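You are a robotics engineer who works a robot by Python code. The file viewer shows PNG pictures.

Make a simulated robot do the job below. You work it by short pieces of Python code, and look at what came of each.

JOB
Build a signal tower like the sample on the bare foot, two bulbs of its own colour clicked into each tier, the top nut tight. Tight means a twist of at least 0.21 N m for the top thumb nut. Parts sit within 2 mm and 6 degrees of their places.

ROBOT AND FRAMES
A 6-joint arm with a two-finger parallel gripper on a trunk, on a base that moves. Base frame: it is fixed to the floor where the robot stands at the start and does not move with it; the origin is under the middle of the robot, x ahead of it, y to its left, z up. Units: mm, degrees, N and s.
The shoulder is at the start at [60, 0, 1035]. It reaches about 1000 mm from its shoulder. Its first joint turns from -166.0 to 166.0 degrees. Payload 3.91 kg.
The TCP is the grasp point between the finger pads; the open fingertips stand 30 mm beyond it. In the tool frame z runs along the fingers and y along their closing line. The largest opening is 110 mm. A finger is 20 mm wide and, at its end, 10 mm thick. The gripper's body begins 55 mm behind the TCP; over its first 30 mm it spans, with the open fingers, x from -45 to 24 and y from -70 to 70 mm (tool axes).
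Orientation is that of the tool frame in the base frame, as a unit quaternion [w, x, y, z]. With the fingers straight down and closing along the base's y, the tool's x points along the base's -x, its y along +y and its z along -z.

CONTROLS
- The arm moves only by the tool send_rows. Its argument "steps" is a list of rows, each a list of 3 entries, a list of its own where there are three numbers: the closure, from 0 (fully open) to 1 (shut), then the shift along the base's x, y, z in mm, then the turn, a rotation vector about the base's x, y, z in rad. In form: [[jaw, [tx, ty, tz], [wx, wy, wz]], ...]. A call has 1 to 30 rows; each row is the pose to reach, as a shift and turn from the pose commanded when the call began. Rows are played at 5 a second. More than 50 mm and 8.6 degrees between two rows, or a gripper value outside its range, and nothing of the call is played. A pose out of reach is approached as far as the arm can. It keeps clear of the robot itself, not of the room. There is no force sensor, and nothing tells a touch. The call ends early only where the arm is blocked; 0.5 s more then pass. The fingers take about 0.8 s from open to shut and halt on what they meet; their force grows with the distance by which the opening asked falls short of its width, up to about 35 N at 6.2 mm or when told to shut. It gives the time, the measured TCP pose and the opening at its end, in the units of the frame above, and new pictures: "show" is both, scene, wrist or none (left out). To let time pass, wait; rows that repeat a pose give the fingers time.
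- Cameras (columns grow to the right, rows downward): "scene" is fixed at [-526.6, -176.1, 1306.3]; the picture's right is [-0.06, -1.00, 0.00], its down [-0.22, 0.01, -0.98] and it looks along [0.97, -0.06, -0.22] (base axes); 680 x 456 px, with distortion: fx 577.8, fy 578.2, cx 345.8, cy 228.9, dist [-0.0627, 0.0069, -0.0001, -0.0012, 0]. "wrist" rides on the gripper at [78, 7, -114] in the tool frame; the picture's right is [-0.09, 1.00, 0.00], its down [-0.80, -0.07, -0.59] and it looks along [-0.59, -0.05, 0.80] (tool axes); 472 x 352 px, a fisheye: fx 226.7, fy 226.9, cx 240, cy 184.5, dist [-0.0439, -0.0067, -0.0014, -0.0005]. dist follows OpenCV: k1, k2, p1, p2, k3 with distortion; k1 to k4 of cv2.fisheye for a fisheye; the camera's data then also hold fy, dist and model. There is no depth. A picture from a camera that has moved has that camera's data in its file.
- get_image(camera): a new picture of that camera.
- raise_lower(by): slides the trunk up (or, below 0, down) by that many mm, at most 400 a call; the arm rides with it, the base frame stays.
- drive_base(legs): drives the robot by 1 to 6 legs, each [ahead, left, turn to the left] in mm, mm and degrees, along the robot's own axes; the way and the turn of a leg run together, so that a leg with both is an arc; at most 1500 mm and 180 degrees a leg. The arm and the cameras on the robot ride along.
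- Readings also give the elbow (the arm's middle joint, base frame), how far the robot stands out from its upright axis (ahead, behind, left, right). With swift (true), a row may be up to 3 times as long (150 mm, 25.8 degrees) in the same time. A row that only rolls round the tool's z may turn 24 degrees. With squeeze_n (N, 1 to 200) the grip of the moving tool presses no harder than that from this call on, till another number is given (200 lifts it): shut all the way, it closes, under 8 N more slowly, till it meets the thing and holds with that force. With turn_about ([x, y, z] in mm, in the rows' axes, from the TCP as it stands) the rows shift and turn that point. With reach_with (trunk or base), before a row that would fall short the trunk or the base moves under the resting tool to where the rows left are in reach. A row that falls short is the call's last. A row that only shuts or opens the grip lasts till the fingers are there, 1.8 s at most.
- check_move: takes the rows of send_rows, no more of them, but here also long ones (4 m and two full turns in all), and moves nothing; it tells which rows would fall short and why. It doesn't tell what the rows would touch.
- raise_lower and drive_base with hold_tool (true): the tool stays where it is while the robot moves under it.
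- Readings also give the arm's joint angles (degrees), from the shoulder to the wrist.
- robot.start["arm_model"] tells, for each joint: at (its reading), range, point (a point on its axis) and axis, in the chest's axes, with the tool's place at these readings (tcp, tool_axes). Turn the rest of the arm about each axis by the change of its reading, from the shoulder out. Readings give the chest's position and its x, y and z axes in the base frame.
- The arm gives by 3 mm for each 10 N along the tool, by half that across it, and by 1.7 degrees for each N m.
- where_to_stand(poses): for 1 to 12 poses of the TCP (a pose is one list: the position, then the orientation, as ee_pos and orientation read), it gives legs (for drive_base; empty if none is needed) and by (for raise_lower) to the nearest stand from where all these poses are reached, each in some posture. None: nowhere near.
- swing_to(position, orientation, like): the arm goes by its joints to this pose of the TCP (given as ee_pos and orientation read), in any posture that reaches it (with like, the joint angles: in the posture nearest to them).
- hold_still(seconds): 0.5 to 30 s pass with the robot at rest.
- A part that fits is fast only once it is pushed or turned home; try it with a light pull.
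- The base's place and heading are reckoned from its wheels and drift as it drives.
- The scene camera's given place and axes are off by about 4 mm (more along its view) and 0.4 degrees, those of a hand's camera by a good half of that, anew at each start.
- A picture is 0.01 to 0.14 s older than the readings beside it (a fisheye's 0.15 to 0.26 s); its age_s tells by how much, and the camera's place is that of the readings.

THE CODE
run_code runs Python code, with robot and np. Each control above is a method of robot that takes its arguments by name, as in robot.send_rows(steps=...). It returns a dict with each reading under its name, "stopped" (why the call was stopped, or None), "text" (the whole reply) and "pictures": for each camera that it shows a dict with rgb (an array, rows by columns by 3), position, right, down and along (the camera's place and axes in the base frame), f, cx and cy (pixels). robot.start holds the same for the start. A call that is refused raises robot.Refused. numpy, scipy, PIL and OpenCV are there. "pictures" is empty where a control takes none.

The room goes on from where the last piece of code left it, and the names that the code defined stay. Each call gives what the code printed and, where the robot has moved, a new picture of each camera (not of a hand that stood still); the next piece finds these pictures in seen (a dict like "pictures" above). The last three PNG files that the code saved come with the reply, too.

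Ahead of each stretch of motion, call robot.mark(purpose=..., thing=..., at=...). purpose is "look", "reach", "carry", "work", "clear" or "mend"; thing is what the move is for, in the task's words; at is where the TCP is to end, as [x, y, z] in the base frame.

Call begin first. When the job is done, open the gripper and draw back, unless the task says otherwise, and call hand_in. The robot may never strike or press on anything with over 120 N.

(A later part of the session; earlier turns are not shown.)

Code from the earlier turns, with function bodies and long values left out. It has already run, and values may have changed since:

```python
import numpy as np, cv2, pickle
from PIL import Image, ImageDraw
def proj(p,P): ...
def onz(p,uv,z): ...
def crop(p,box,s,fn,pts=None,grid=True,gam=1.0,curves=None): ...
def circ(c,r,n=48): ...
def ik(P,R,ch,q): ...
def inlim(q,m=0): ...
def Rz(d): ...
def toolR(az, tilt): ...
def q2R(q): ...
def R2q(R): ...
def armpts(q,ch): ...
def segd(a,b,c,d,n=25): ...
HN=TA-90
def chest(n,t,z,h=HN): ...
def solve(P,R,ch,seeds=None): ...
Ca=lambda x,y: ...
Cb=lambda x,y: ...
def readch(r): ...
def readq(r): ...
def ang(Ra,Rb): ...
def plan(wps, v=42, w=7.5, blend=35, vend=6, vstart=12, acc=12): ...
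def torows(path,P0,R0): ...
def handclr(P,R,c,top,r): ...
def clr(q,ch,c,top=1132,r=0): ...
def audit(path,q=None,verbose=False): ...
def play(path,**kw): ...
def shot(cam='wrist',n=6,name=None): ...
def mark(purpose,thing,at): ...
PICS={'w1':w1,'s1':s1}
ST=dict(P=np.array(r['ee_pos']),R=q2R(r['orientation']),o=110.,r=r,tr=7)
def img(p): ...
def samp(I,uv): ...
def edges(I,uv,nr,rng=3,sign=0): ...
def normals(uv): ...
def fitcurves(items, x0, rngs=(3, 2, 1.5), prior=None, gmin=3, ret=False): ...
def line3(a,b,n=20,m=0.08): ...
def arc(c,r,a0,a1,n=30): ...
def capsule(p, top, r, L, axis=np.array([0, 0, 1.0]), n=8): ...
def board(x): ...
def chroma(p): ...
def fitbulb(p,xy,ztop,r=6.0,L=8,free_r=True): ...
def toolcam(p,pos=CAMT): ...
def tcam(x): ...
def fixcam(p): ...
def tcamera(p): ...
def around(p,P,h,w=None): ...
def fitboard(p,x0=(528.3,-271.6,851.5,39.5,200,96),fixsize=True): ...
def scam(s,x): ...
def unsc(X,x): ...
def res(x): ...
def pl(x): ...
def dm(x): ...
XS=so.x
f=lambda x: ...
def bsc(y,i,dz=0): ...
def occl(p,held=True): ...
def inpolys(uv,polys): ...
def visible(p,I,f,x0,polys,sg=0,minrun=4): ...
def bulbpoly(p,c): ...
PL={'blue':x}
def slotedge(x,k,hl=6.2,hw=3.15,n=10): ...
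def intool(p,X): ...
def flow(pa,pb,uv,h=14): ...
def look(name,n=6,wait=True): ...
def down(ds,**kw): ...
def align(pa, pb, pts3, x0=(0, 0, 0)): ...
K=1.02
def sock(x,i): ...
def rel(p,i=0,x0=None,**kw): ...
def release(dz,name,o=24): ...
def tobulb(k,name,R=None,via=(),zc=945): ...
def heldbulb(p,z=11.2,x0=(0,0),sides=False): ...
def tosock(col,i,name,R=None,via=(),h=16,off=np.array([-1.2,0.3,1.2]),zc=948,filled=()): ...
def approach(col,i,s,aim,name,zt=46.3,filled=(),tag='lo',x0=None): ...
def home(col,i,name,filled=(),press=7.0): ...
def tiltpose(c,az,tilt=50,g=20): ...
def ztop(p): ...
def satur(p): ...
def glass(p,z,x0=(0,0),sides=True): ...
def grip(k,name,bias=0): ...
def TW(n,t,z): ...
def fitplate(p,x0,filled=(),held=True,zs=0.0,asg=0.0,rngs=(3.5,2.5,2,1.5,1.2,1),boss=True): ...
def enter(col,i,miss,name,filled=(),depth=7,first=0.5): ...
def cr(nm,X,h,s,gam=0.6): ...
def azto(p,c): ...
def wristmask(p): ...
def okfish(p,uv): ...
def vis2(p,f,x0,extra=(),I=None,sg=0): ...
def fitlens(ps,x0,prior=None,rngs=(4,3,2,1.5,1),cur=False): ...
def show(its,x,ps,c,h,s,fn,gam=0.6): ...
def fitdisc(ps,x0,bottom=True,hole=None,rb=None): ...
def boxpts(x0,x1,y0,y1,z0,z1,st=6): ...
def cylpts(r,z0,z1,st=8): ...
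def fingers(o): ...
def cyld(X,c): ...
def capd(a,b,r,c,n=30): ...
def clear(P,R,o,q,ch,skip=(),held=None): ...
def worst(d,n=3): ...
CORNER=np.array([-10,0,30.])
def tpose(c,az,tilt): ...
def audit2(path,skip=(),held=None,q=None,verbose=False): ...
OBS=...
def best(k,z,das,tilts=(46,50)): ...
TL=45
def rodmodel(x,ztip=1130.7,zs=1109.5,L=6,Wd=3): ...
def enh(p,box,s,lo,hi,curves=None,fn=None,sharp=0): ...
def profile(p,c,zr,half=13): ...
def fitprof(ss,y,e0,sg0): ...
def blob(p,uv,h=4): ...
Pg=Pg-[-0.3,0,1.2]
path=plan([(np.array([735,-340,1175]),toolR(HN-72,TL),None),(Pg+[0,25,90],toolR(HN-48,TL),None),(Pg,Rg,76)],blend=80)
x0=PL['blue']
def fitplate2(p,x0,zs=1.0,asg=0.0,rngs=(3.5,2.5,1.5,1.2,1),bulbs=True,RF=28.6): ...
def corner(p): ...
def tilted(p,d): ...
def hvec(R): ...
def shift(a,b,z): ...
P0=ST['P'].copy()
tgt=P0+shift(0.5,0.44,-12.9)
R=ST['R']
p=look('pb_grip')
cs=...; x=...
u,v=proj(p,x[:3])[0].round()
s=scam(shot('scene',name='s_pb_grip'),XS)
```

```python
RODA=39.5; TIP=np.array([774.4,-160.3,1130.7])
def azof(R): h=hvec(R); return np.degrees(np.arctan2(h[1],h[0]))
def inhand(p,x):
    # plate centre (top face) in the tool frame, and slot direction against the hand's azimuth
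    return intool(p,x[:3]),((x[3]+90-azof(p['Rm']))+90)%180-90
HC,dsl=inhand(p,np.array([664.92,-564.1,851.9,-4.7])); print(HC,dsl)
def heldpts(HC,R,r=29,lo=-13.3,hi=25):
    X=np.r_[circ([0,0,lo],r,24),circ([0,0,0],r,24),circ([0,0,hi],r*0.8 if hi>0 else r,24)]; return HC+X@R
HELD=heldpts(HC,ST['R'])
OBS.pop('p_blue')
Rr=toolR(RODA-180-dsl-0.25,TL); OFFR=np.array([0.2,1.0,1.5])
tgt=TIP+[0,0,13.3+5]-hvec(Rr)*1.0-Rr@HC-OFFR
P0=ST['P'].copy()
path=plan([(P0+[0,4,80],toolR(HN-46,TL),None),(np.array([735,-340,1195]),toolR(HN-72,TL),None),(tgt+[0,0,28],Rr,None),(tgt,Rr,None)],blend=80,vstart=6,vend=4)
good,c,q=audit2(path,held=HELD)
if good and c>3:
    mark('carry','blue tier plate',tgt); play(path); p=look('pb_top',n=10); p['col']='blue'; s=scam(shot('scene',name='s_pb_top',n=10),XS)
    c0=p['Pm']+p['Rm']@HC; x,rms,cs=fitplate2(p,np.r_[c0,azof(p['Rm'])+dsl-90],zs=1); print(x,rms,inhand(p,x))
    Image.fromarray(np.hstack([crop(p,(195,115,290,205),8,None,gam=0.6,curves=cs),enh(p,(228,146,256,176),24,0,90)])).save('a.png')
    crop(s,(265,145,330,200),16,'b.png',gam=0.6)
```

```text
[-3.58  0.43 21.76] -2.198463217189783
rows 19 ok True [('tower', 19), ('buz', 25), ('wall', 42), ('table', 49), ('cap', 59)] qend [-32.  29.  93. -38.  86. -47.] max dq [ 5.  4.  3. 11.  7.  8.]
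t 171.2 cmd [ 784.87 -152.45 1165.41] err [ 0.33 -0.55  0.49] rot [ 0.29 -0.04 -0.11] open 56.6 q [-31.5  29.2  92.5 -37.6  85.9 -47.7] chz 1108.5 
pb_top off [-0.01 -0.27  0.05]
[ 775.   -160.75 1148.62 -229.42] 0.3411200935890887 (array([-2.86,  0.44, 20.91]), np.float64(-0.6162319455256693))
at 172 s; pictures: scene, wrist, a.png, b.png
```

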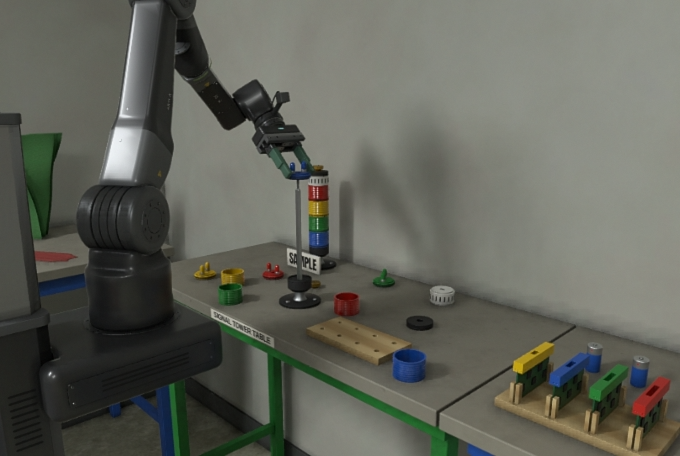

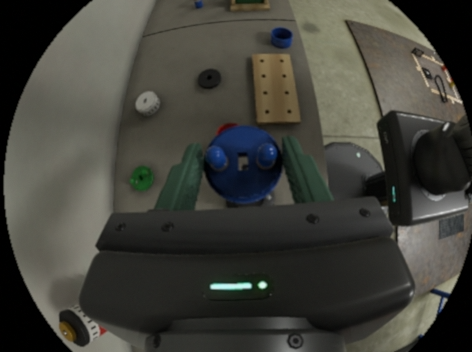

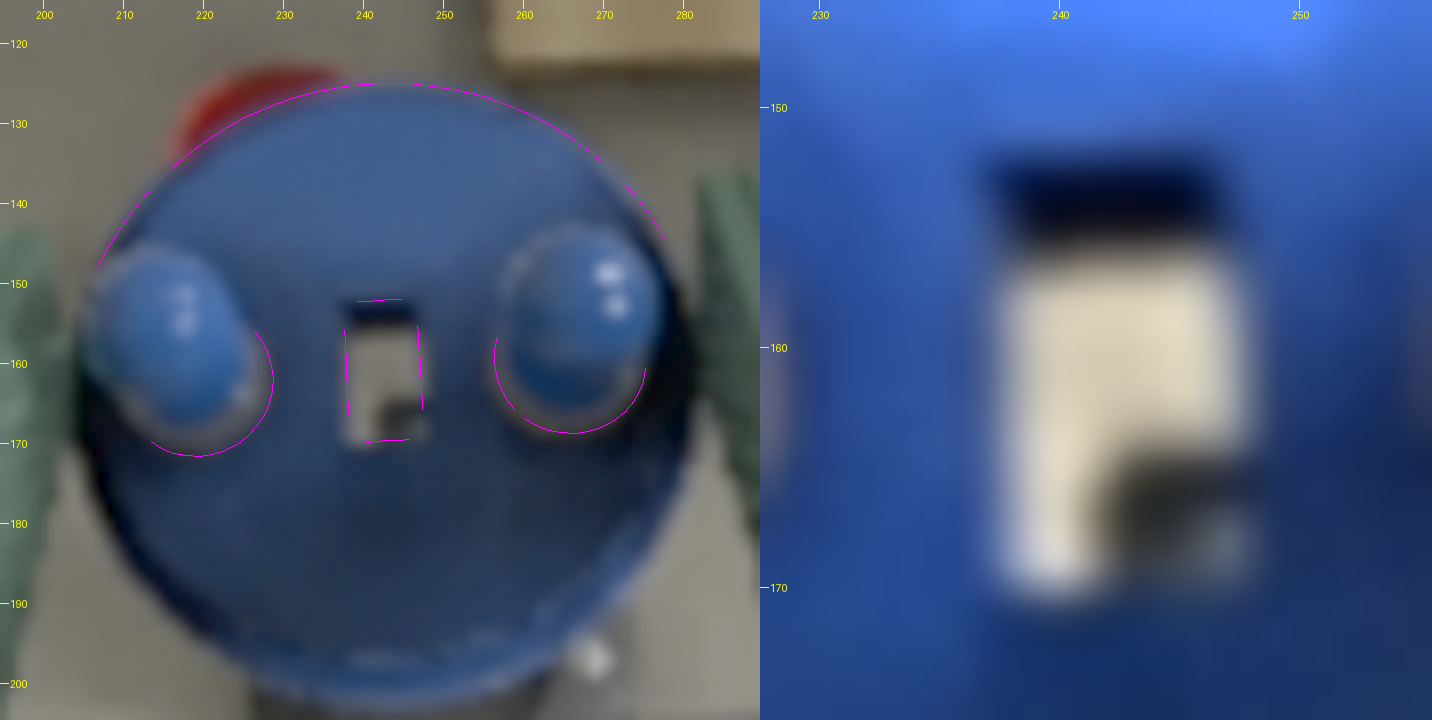

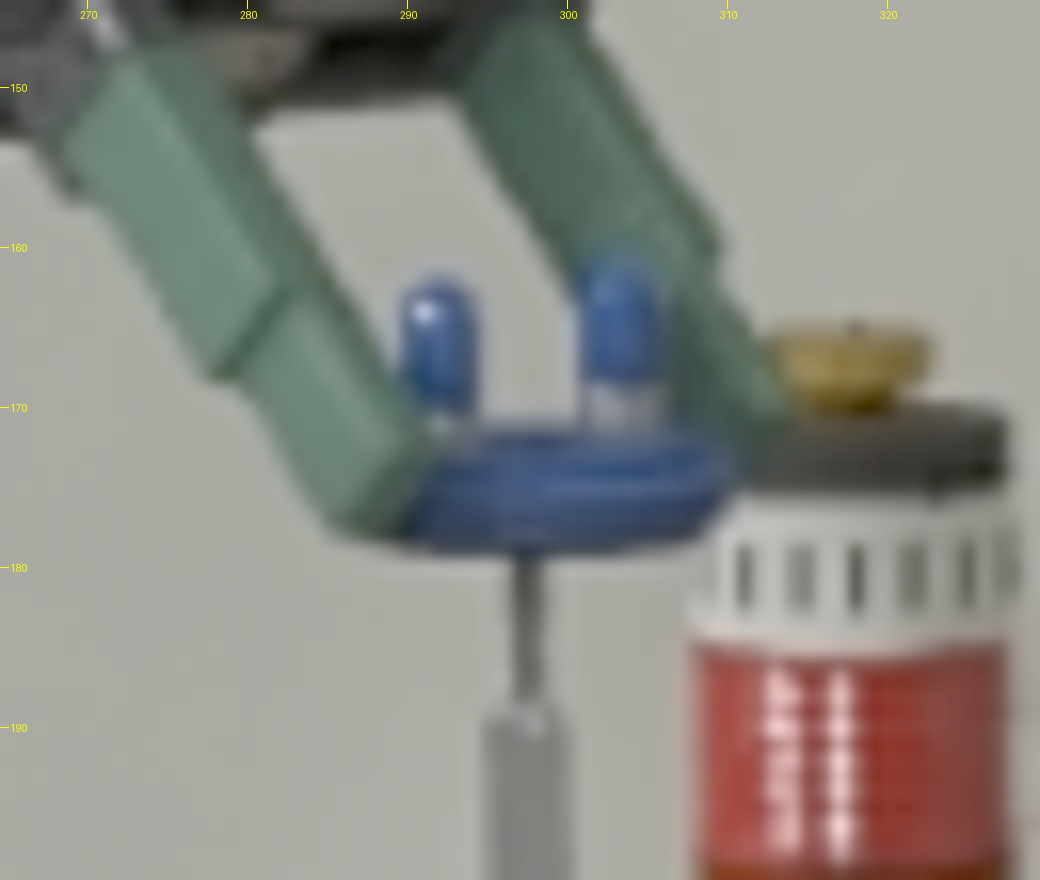

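```python
def slotfit(p,x0,z):
    I=img(p)
    its=[(p,I,lambda y,k=k:slotedge([y[0],y[1],z,y[2]],k),0) for k in range(4)]
    return fitcurves(its,[x0[0],x0[1],x0[3]],rngs=(1.5,1.2,1),prior=lambda y:(y[2]-x0[3])*0.3)
def domes(p,x0):
    out=[]
    for i in (0,1):
        f=lambda y:capsule(p,np.array([y[0],y[1],x0[2]+24.3]),5.9,0.5)[8:-8]
        y,rms=fitcurves([(p,img(p),f,0)],sock(x0,i)[:2],rngs=(2,1.5,1)); out.append(y)
    d=out[0]-out[1]; return np.degrees(np.arctan2(d[1],d[0])),np.linalg.norm(d),(out[0]+out[1])/2
pg=PICS['pb_grip']
print('domes grip',domes(pg,np.array([664.92,-564.1,851.9,-4.7])),azof(pg['Rm']),'top',domes(p,x),azof(p['Rm']))
print('slot',slotfit(p,x,x[2]))
def pinfit(p,uv,z,a0,a1,r=2.5):
    c=onz(p,uv,z); f=lambda y:arc([y[0],y[1],z],r,a0,a1,14)
    y,rms=fitcurves([(p,img(p).mean(2),f,0)],c[:2],rngs=(1.5,1)); return np.r_[y,z],rms,proj(p,f(y))
az=azof(p['Rm']); pin,rms,cv=pinfit(p,(244.9,167.8),1131.0,az-10,az+100); print(pin,rms,'pin from slot centre',tilted(p,pin-x[:3]))
enh(p,(228,146,256,176),24,0,90,curves=[cv,proj(p,circ(pin,2.5))]+[proj(p,slotedge(x,k)) for k in range(4)]+[proj(p,slotedge(x-[0,0,13.3,0],k)) for k in range(4)],fn='a.png')
print('scene: plate centre px',proj(s,x[:3]),'pin px',proj(s,pin))
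```

```text
domes grip (np.float64(-4.4911055257257155), np.float64(33.346305022861635), array([ 665.27, -564.57])) -92.5015367828102 top (np.float64(129.6685898766942), np.float64(33.13071909020354), array([ 775.16, -161.33])) -138.80250646938399
slot (array([ 775.06, -160.69, -229.78]), 0.25920083701630425)
[ 775.27 -159.74 1131.  ] 0.03161882257924696 pin from slot centre [ -0.87   0.51 -17.62]
scene: plate centre px [[297.91 171.63]] pin px [[297.6  179.36]]
at 172 s; pictures: a.png
```

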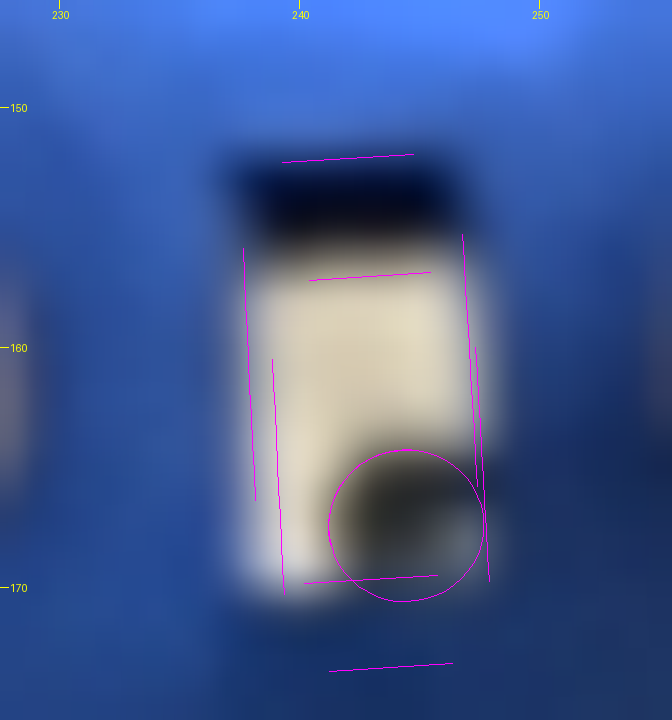

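```python
def errz(): return ST['r']['ee_pos'][2]-ST['P'][2]
def rows(ds):
    P0=ST['P'].copy(); return play([(P0+shift(*d),ST['R'],ST['o']) for d in ds])
mark('carry','blue tier plate',ST['P']-[0,0,250])
rows([(-0.6,0.35,-2),(-0.6,0.35,-5.5),(-0.6,0.35,-9)])
if errz()<3.0: rows([(0,0,-5),(0,0,-10),(0,0,-13)])
p=look('pb_pin',n=10); p['col']='blue'; s=scam(shot('scene',name='s_pb_pin',n=10),XS)
c0=p['Pm']+p['Rm']@HC; x,rms,cs=fitplate2(p,np.r_[c0,azof(p['Rm'])+dsl-90],zs=1); print(x,rms,inhand(p,x))
Image.fromarray(np.hstack([crop(p,(195,115,290,205),8,None,gam=0.6,curves=cs),enh(p,(228,146,256,176),24,0,120)])).save('a.png')
crop(s,(265,150,330,205),16,'b.png',gam=0.6)
```

```text
t 172.6 cmd [ 785.09 -151.79 1156.41] err [-1.89  0.29  0.49] rot [ 0.29 -0.04 -0.11] open 56.6 q [-31.6  29.8  93.3 -37.7  84.8 -46.8] chz 1108.5 
t 173.5 cmd [ 785.09 -151.79 1143.41] err [-1.39 -0.31  0.09] rot [ 0.33 -0.02 -0.01] open 56.6 q [-31.6  30.8  94.1 -37.8  83.4 -45.7] chz 1108.5 
pb_pin off [-1.44 -0.25  0.54]
[ 774.18 -159.52 1128.61 -231.49] 0.43650412782097125 (array([-2.25,  0.59, 19.38]), np.float64(-2.6413508487113972))
at 174 s; pictures: scene, wrist, a.png, b.png
```

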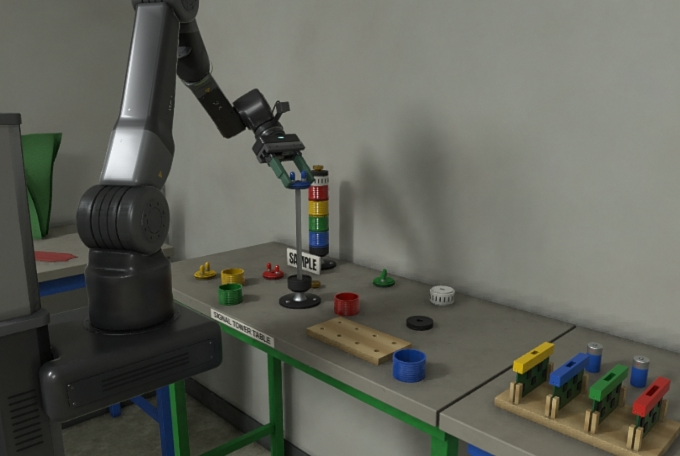

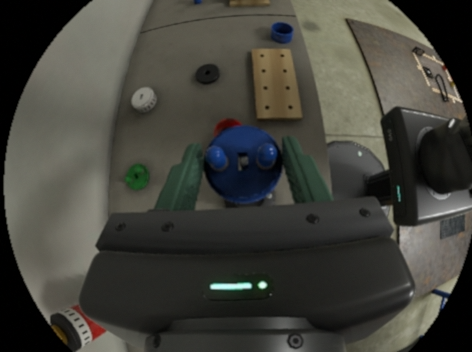

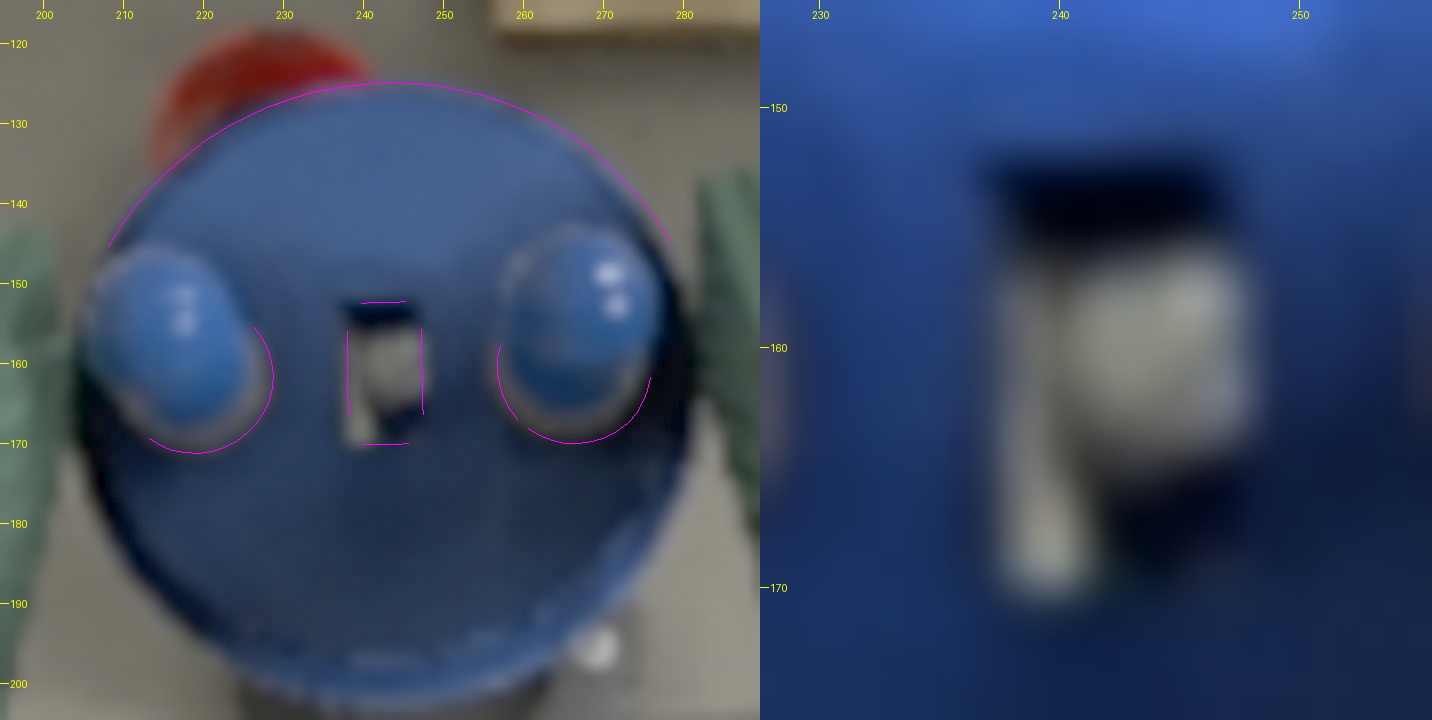

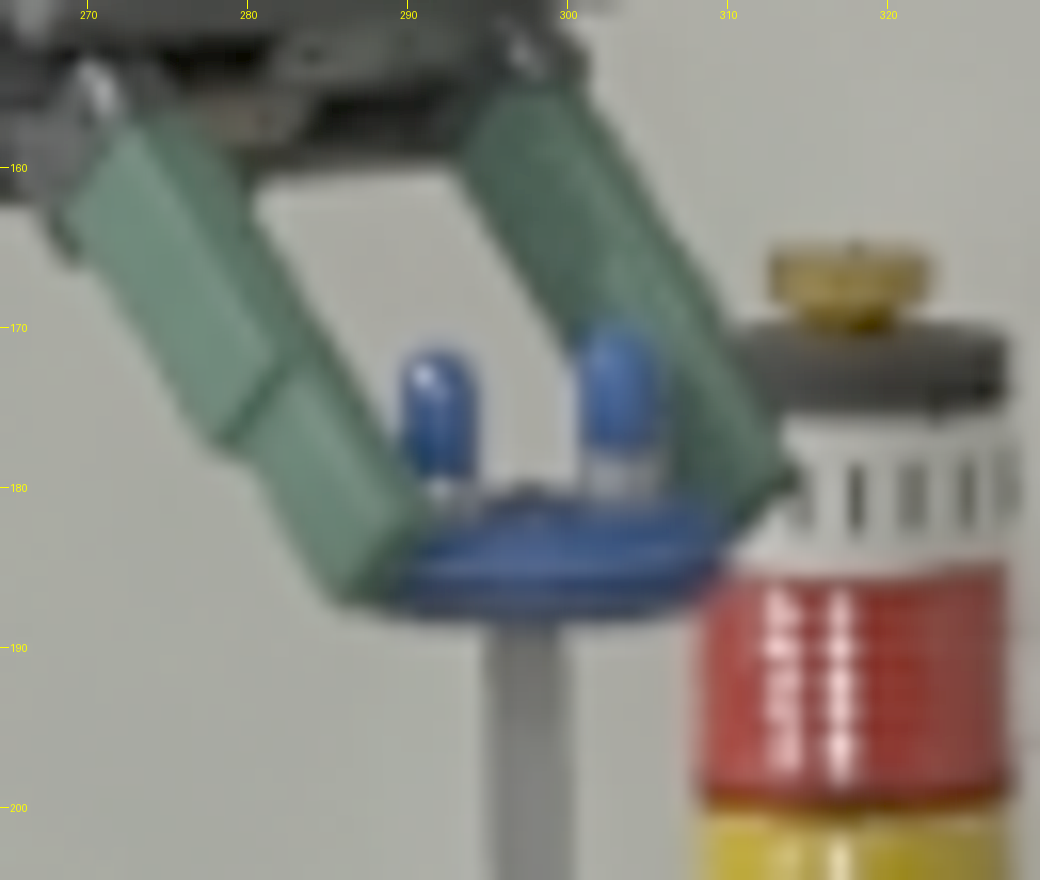

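```python
rows([(-0.55,0.8,-2),(-0.55,0.8,-5.5),(-0.55,0.8,-9)])
p=look('pb_sh',n=10); p['col']='blue'; s=scam(shot('scene',name='s_pb_sh',n=10),XS)
c0=p['Pm']+p['Rm']@HC; x,rms,cs=fitplate2(p,np.r_[c0,azof(p['Rm'])+dsl-90],zs=1); print(x,rms,inhand(p,x))
Image.fromarray(np.hstack([crop(p,(195,115,290,205),8,None,gam=0.6,curves=cs),enh(p,(228,146,256,176),24,0,120)])).save('a.png')
crop(s,(265,150,330,205),16,'b.png',gam=0.6)
```

```text
t 175.0 cmd [ 784.97 -150.83 1134.41] err [-0.27  0.53  2.29] rot [ 0.14  0.07 -0.05] open 56.6 q [-31.8  31.6  94.6 -37.9  82.7 -44.7] chz 1108.6 
pb_sh off [-0.6   0.29  1.94]
[ 774.28 -159.04 1118.64 -227.48] 0.36753945171559277 (array([-3.18,  0.24, 21.86]), np.float64(1.2828372936254198))
at 175 s; pictures: scene, wrist, a.png, b.png
```

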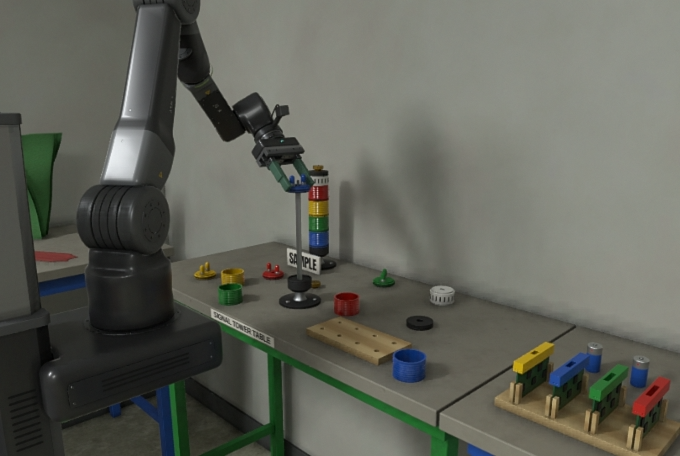

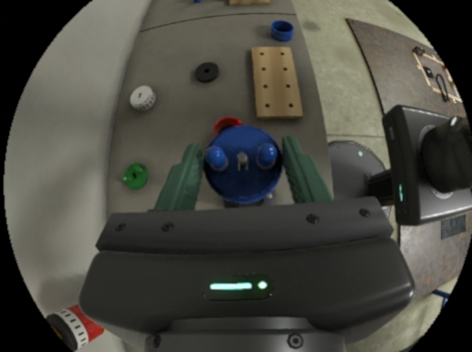

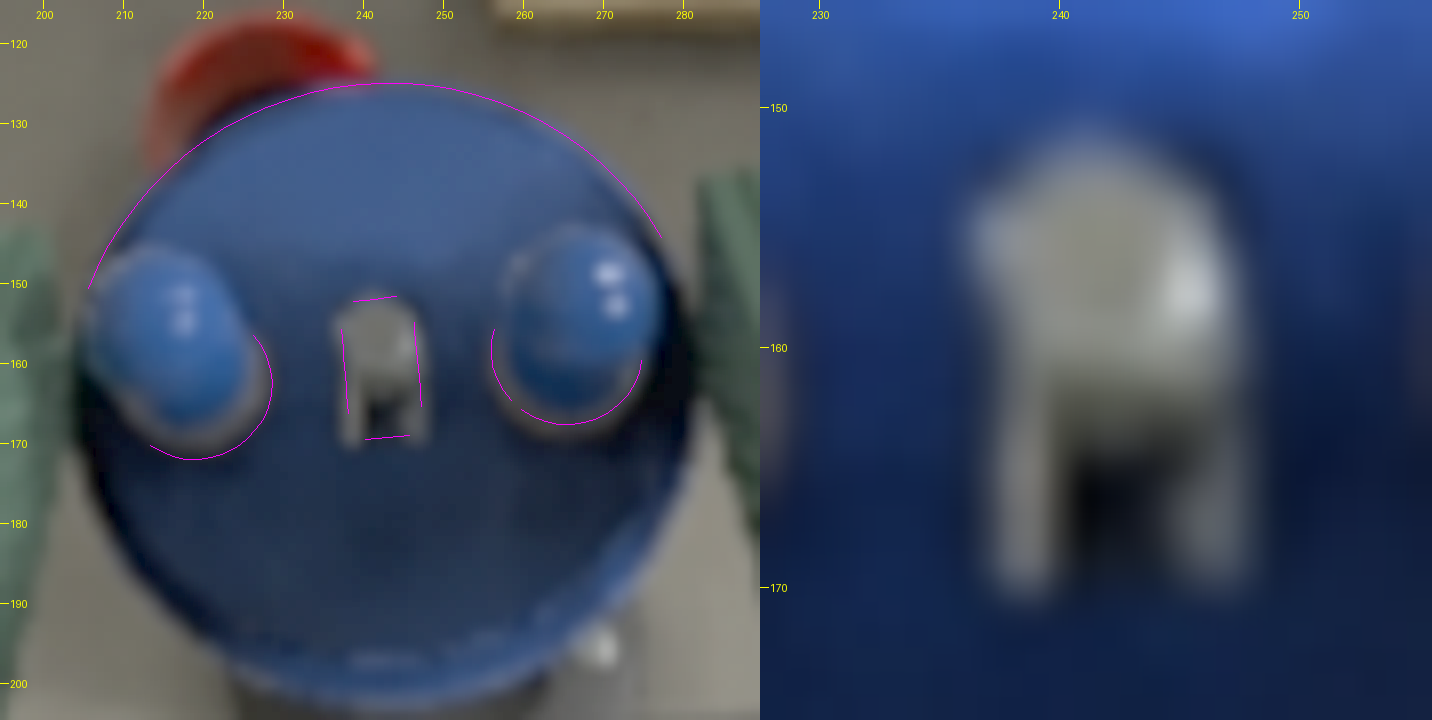

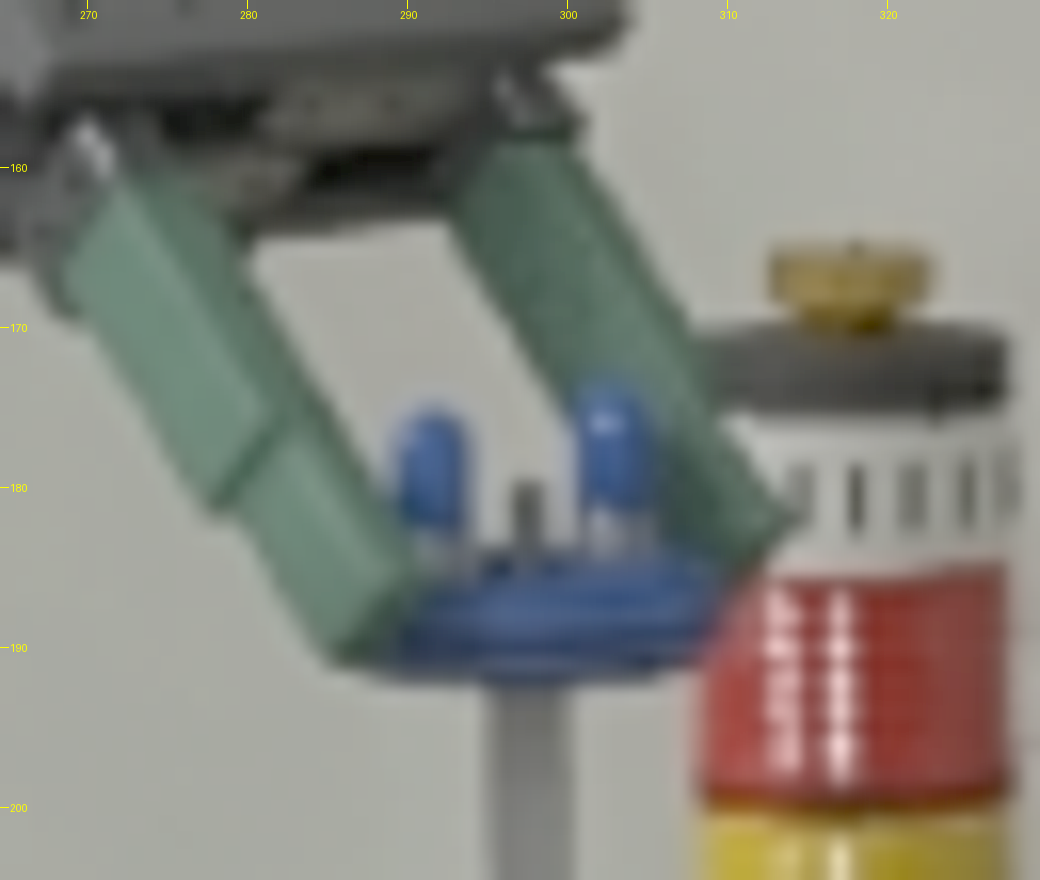

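```python
rows([(0,0,-3),(0,0,-7)])
if errz()<3.5:
    ztop_end=899.4+8.3+9   # plate top, 9 mm above its seat
    zc=ztop_end-(ST['R']@HC)[2]-1.0
    tgt=np.r_[ST['P'][:2]+[0.5,-0.3],zc]
    path=plan([(tgt,None,None)],v=24,vstart=10,vend=5)
    good,c,q=audit2(path,skip=('tower',))
    if good and c>10: play(path)
p=look('pb_low',n=10); p['col']='blue'; s=scam(shot('scene',name='s_pb_low',n=10),XS)
c0=p['Pm']+p['Rm']@HC; print(c0)
crop(p,(185,105,300,210),9,'a.png',gam=0.6)
crop(s,(265,240,335,310),14,'b.png',gam=0.6)
```

```text
t 176.1 cmd [ 784.97 -150.83 1127.41] err [-0.47  0.73  2.09] rot [0.14 0.18 0.03] open 56.6 q [-31.8  32.2  95.  -38.   81.9 -44.1] chz 1108.5 
rows 10 ok True [('tower', 21), ('nut', 82), ('l_green', 87), ('l_red', 92), ('table', 101)] qend [-31.  53. 101. -45.  61. -26.] max dq [0. 3. 1. 1. 3. 2.]
t 178.4 cmd [ 785.47 -151.13  933.61] err [-2.97  0.73  0.99] rot [ 0.27 -0.16  0.04] open 56.6 q [-31.1  53.1 101.3 -44.7  60.7 -25.5] chz 1109.4 
pb_low off [-2.41  0.33  1.35]
[ 773.18 -158.93  917.  ]
at 179 s; pictures: scene, wrist, a.png, b.png
```

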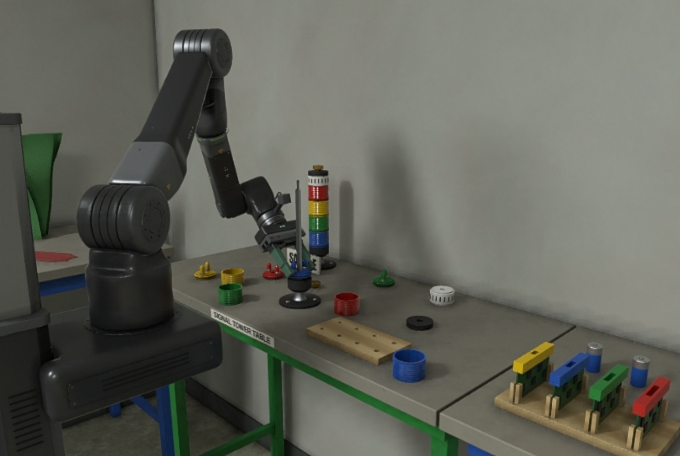

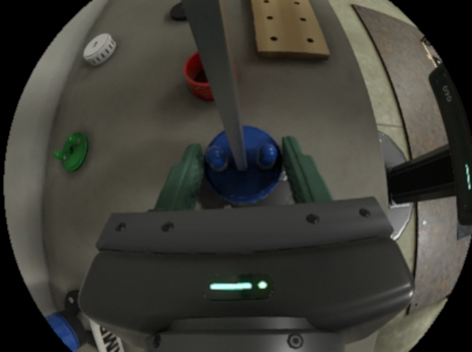

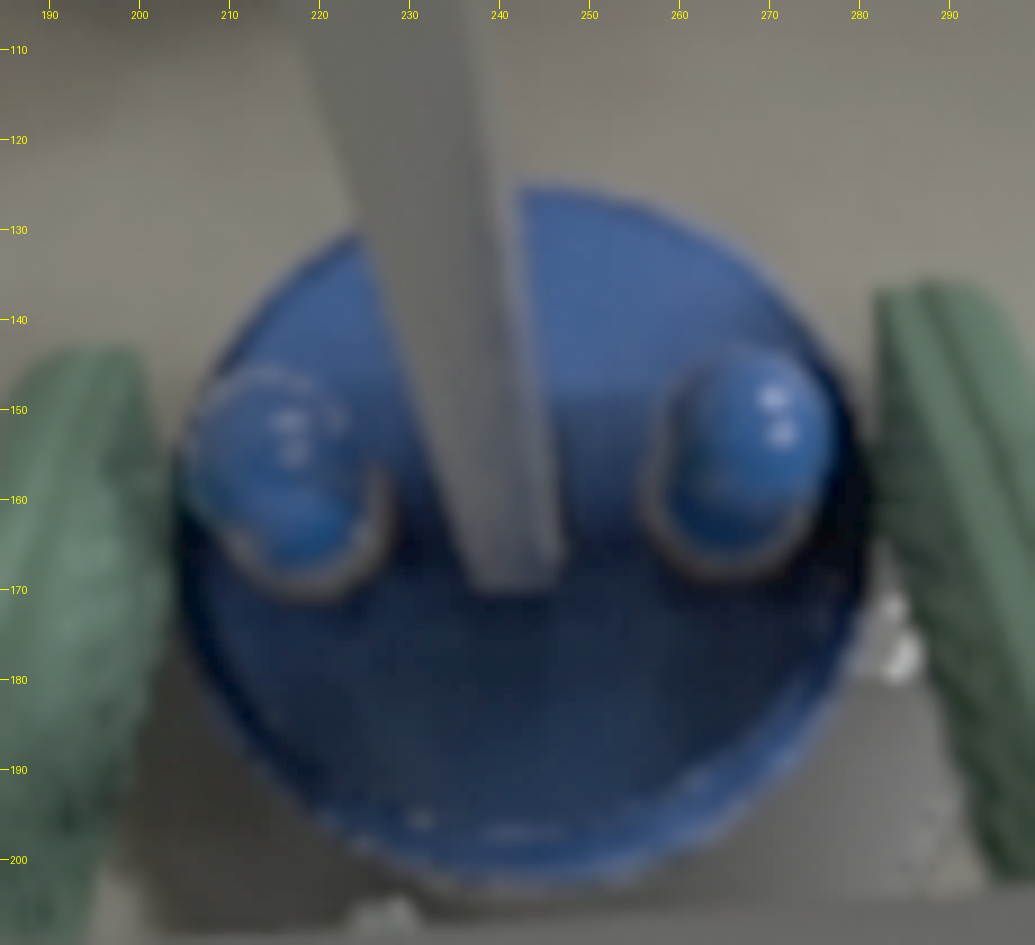

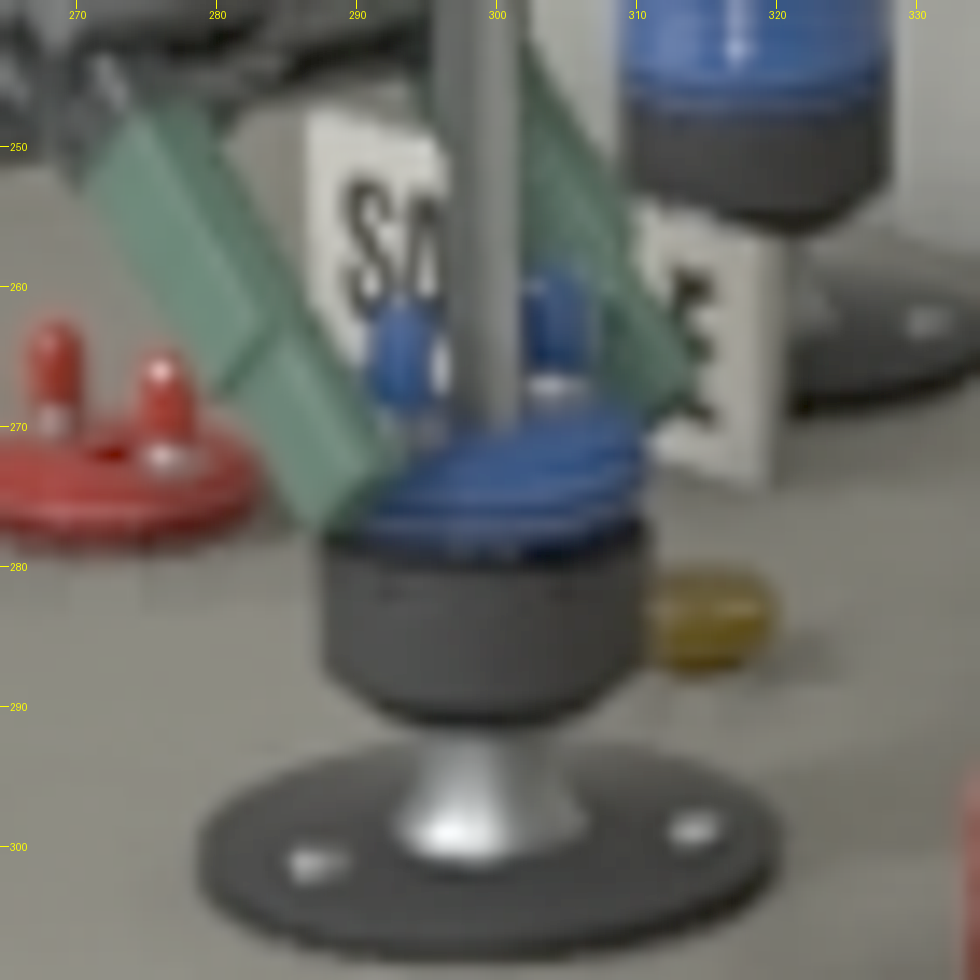

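```python
rows([(0.3,0.3,-4),(0.4,0.4,-8),(0.4,0.4,-11)])
p=look('pb_seat',n=10); p['col']='blue'; s=scam(shot('scene',name='s_pb_seat',n=10),XS)
c0=p['Pm']+p['Rm']@HC; print(c0)
crop(p,(185,105,300,210),9,'a.png',gam=0.6)
crop(s,(265,240,335,310),14,'b.png',gam=0.6)
# rod edges seen from close by
def rodfit(p,x0,zs):
    I=img(p)
    def e(x,sa,sb): 
        c=np.array([x[0],x[1],0])+Rz(x[2])[:,0]*x[3]*sa+Rz(x[2])[:,1]*x[4]*sb; return line3(c+[0,0,zs[0]],c+[0,0,zs[1]],n=30,m=0)
    its=[(p,I,lambda x,sa=sa,sb=sb:e(x,sa,sb),0) for sa,sb in ((1,-1),(1,1),(-1,1))]
    x,rms=fitcurves(its,x0,rngs=(4,2,1.5,1),prior=lambda x:np.r_[(x[3]-6)*5,(x[4]-2.7)*0.3]); return x,rms,[proj(p,f(x)) for _,_,f,_ in its]
q=PICS['pb_low']; x,rms,cs=rodfit(q,[773.2,-158.9,39.5,6,2.7],(925,1010)); print(x,rms); crop(q,(160,0,280,180),6,'c.png',gam=0.7,curves=cs)
```

```text
t 179.8 cmd [ 784.9  -151.09  922.61] err [-0.9  -0.81  5.19] rot [-0.5   0.05 -0.31] open 56.6 q [-31.2  54.4 101.  -45.4  60.5 -24. ] chz 1109.9 
pb_seat off [-1.54 -0.23  5.48]
[ 773.39 -159.65  910.29]
[ 770.54 -162.77   38.61    6.      3.4 ] 0.2815693305465454
at 180 s; pictures: scene, wrist, a.png, b.png, c.png
```

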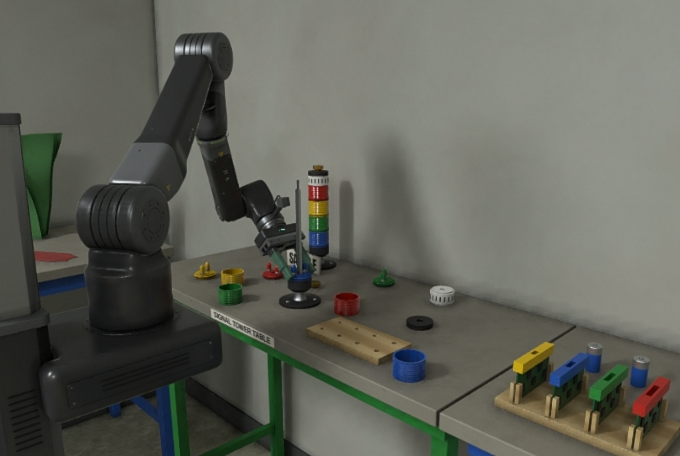

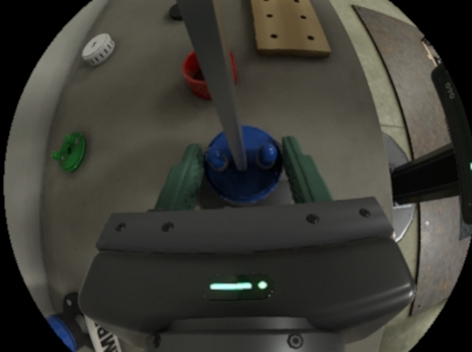

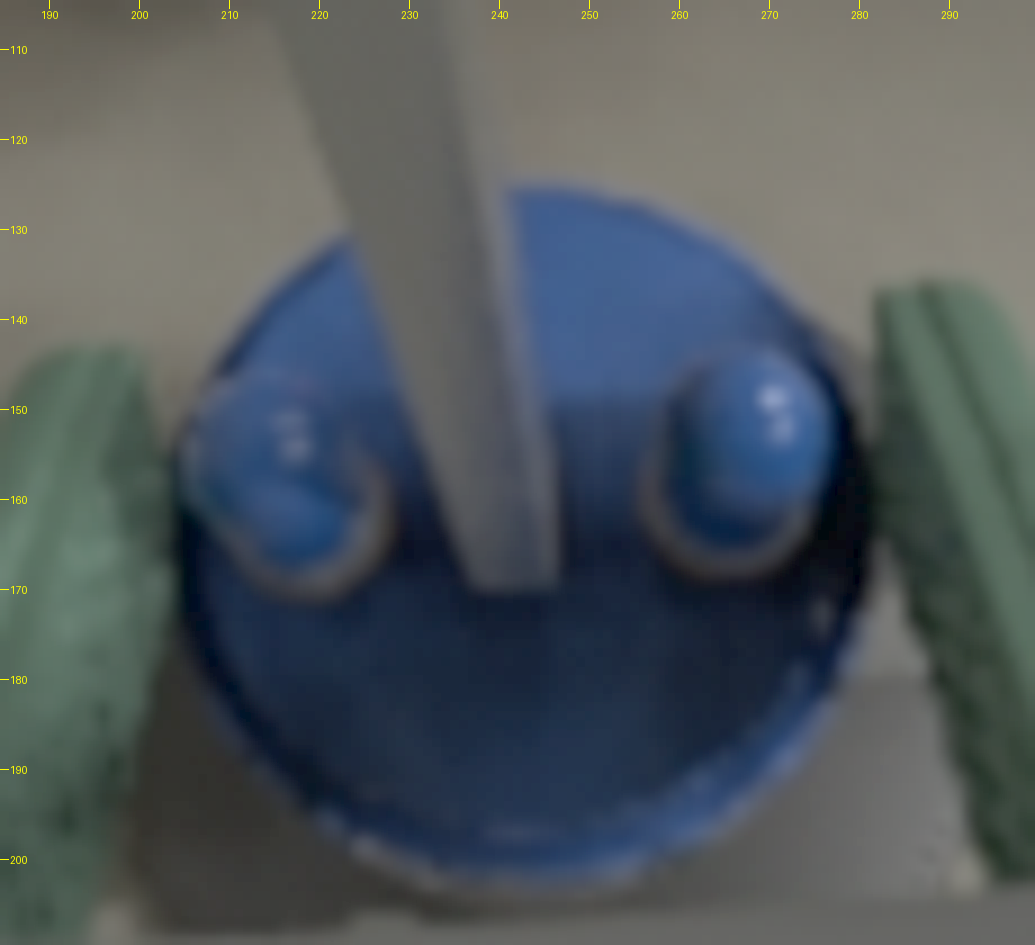

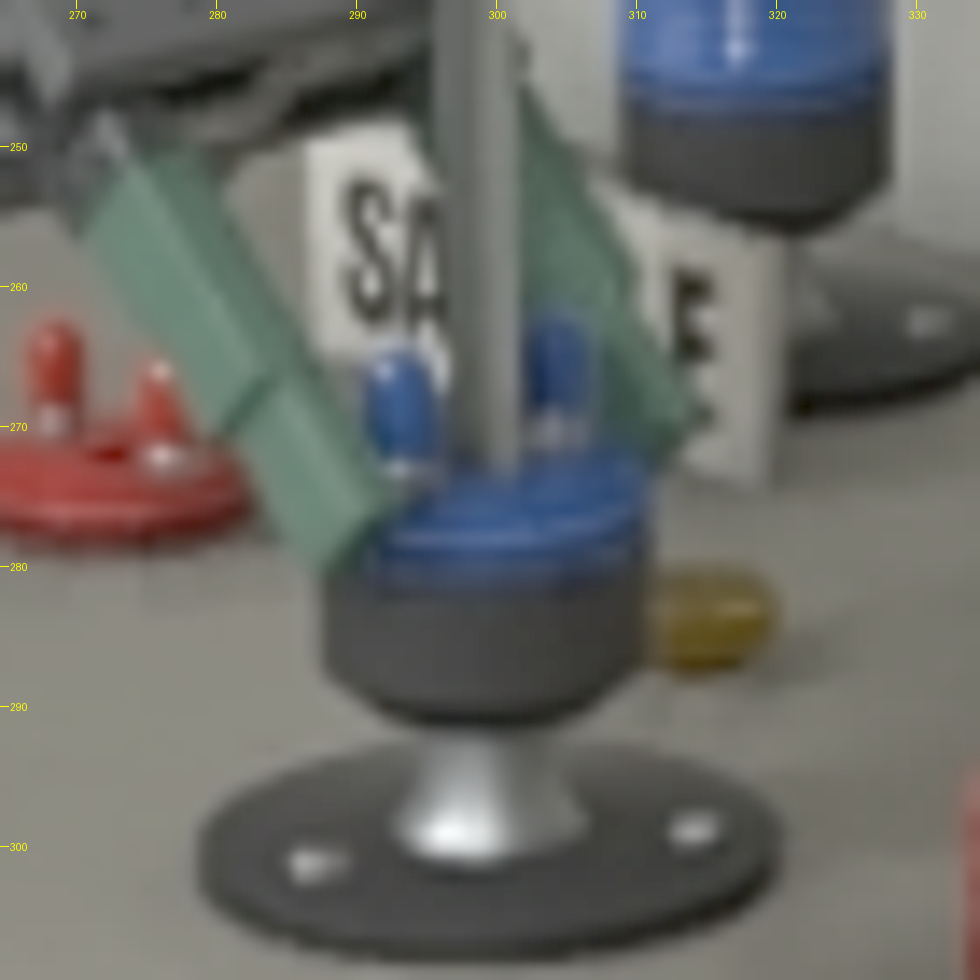

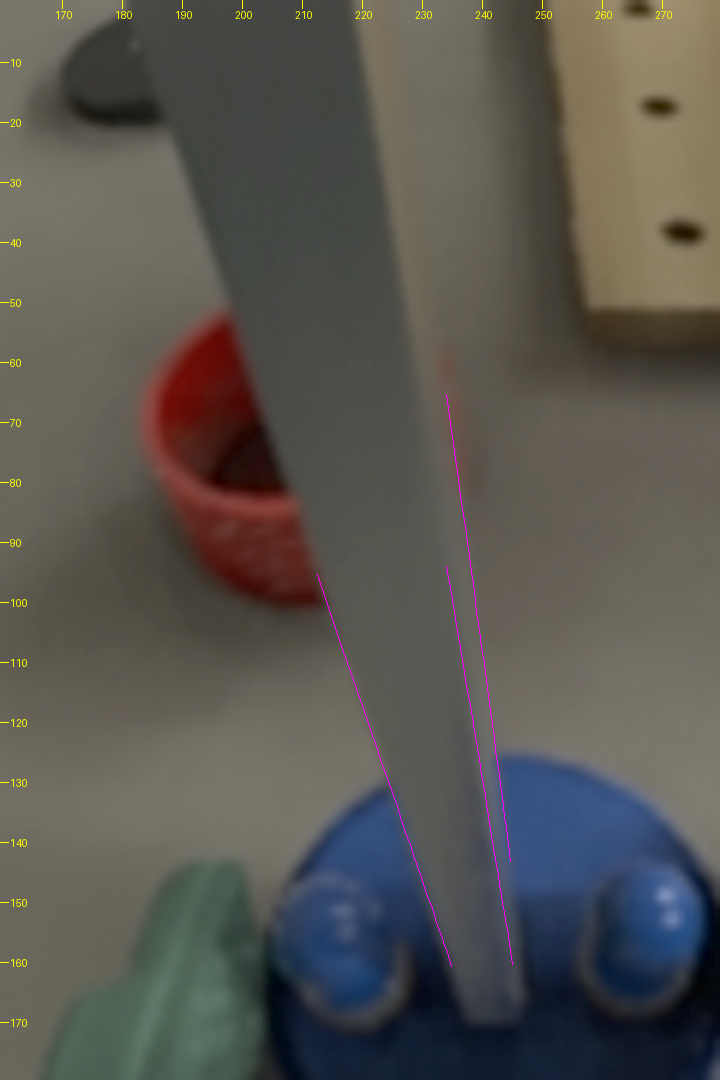

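```python
P=ST['P']+[0,0,3.3]; mark('clear','blue tier plate',P)
play([(P,ST['R'],0),(P,ST['R'],76)]); ST['w']=0
p=look('pb_rel',n=10); p['col']='blue'; s=scam(shot('scene',name='s_pb_rel',n=10),XS)
q=PICS['pb_seat']; s0_=PICS['s_pb_seat']
print('bulb flow scene',flow(s0_,s,(293.5,268),4),flow(s0_,s,(304,265),3),'front',flow(s0_,s,(300,279),4))
Image.fromarray(np.hstack([crop(z,(280,235,335,300),13,None,gam=0.6) for z in (s0_,s)])).save('b.png')
crop(p,(185,105,300,210),9,'a.png',gam=0.6)
ch=readch(ST['r']); OBS['tower'][1]=(773,-159.3,29,935); OBS['tower'][0]=(773,-159.5,7,1131)
best('l_blue',850,(-110,-95,-80),tilts=(45,))
```

```text
t 181.2 cmd [ 784.9  -151.09  925.91] err [-0.6   1.99  1.19] rot [-0.11  0.25  0.14] open 76.1 q [-31.4  54.3 101.1 -45.   60.3 -24.7] chz 1109.1 
pb_rel off [-1.02  1.56  0.94]
bulb flow scene [-0.01 -0.09] [-0.19 -0.23] front [-0.68  0.05]
l_blue 45 -110 [([31, 59, 108, -89, 44, -18], [('board', 32), ('table', 45), ('cap', 116)])]
l_blue 45 -95 [([37, 58, 114, -115, 41, -10], [('board', 32), ('table', 45), ('cap', 121)])]
l_blue 45 -80 [([45, 58, 117, -142, 40, -5], [('board', 32), ('table', 45), ('cap', 132)])]
at 182 s; pictures: scene, wrist, b.png, a.png
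```

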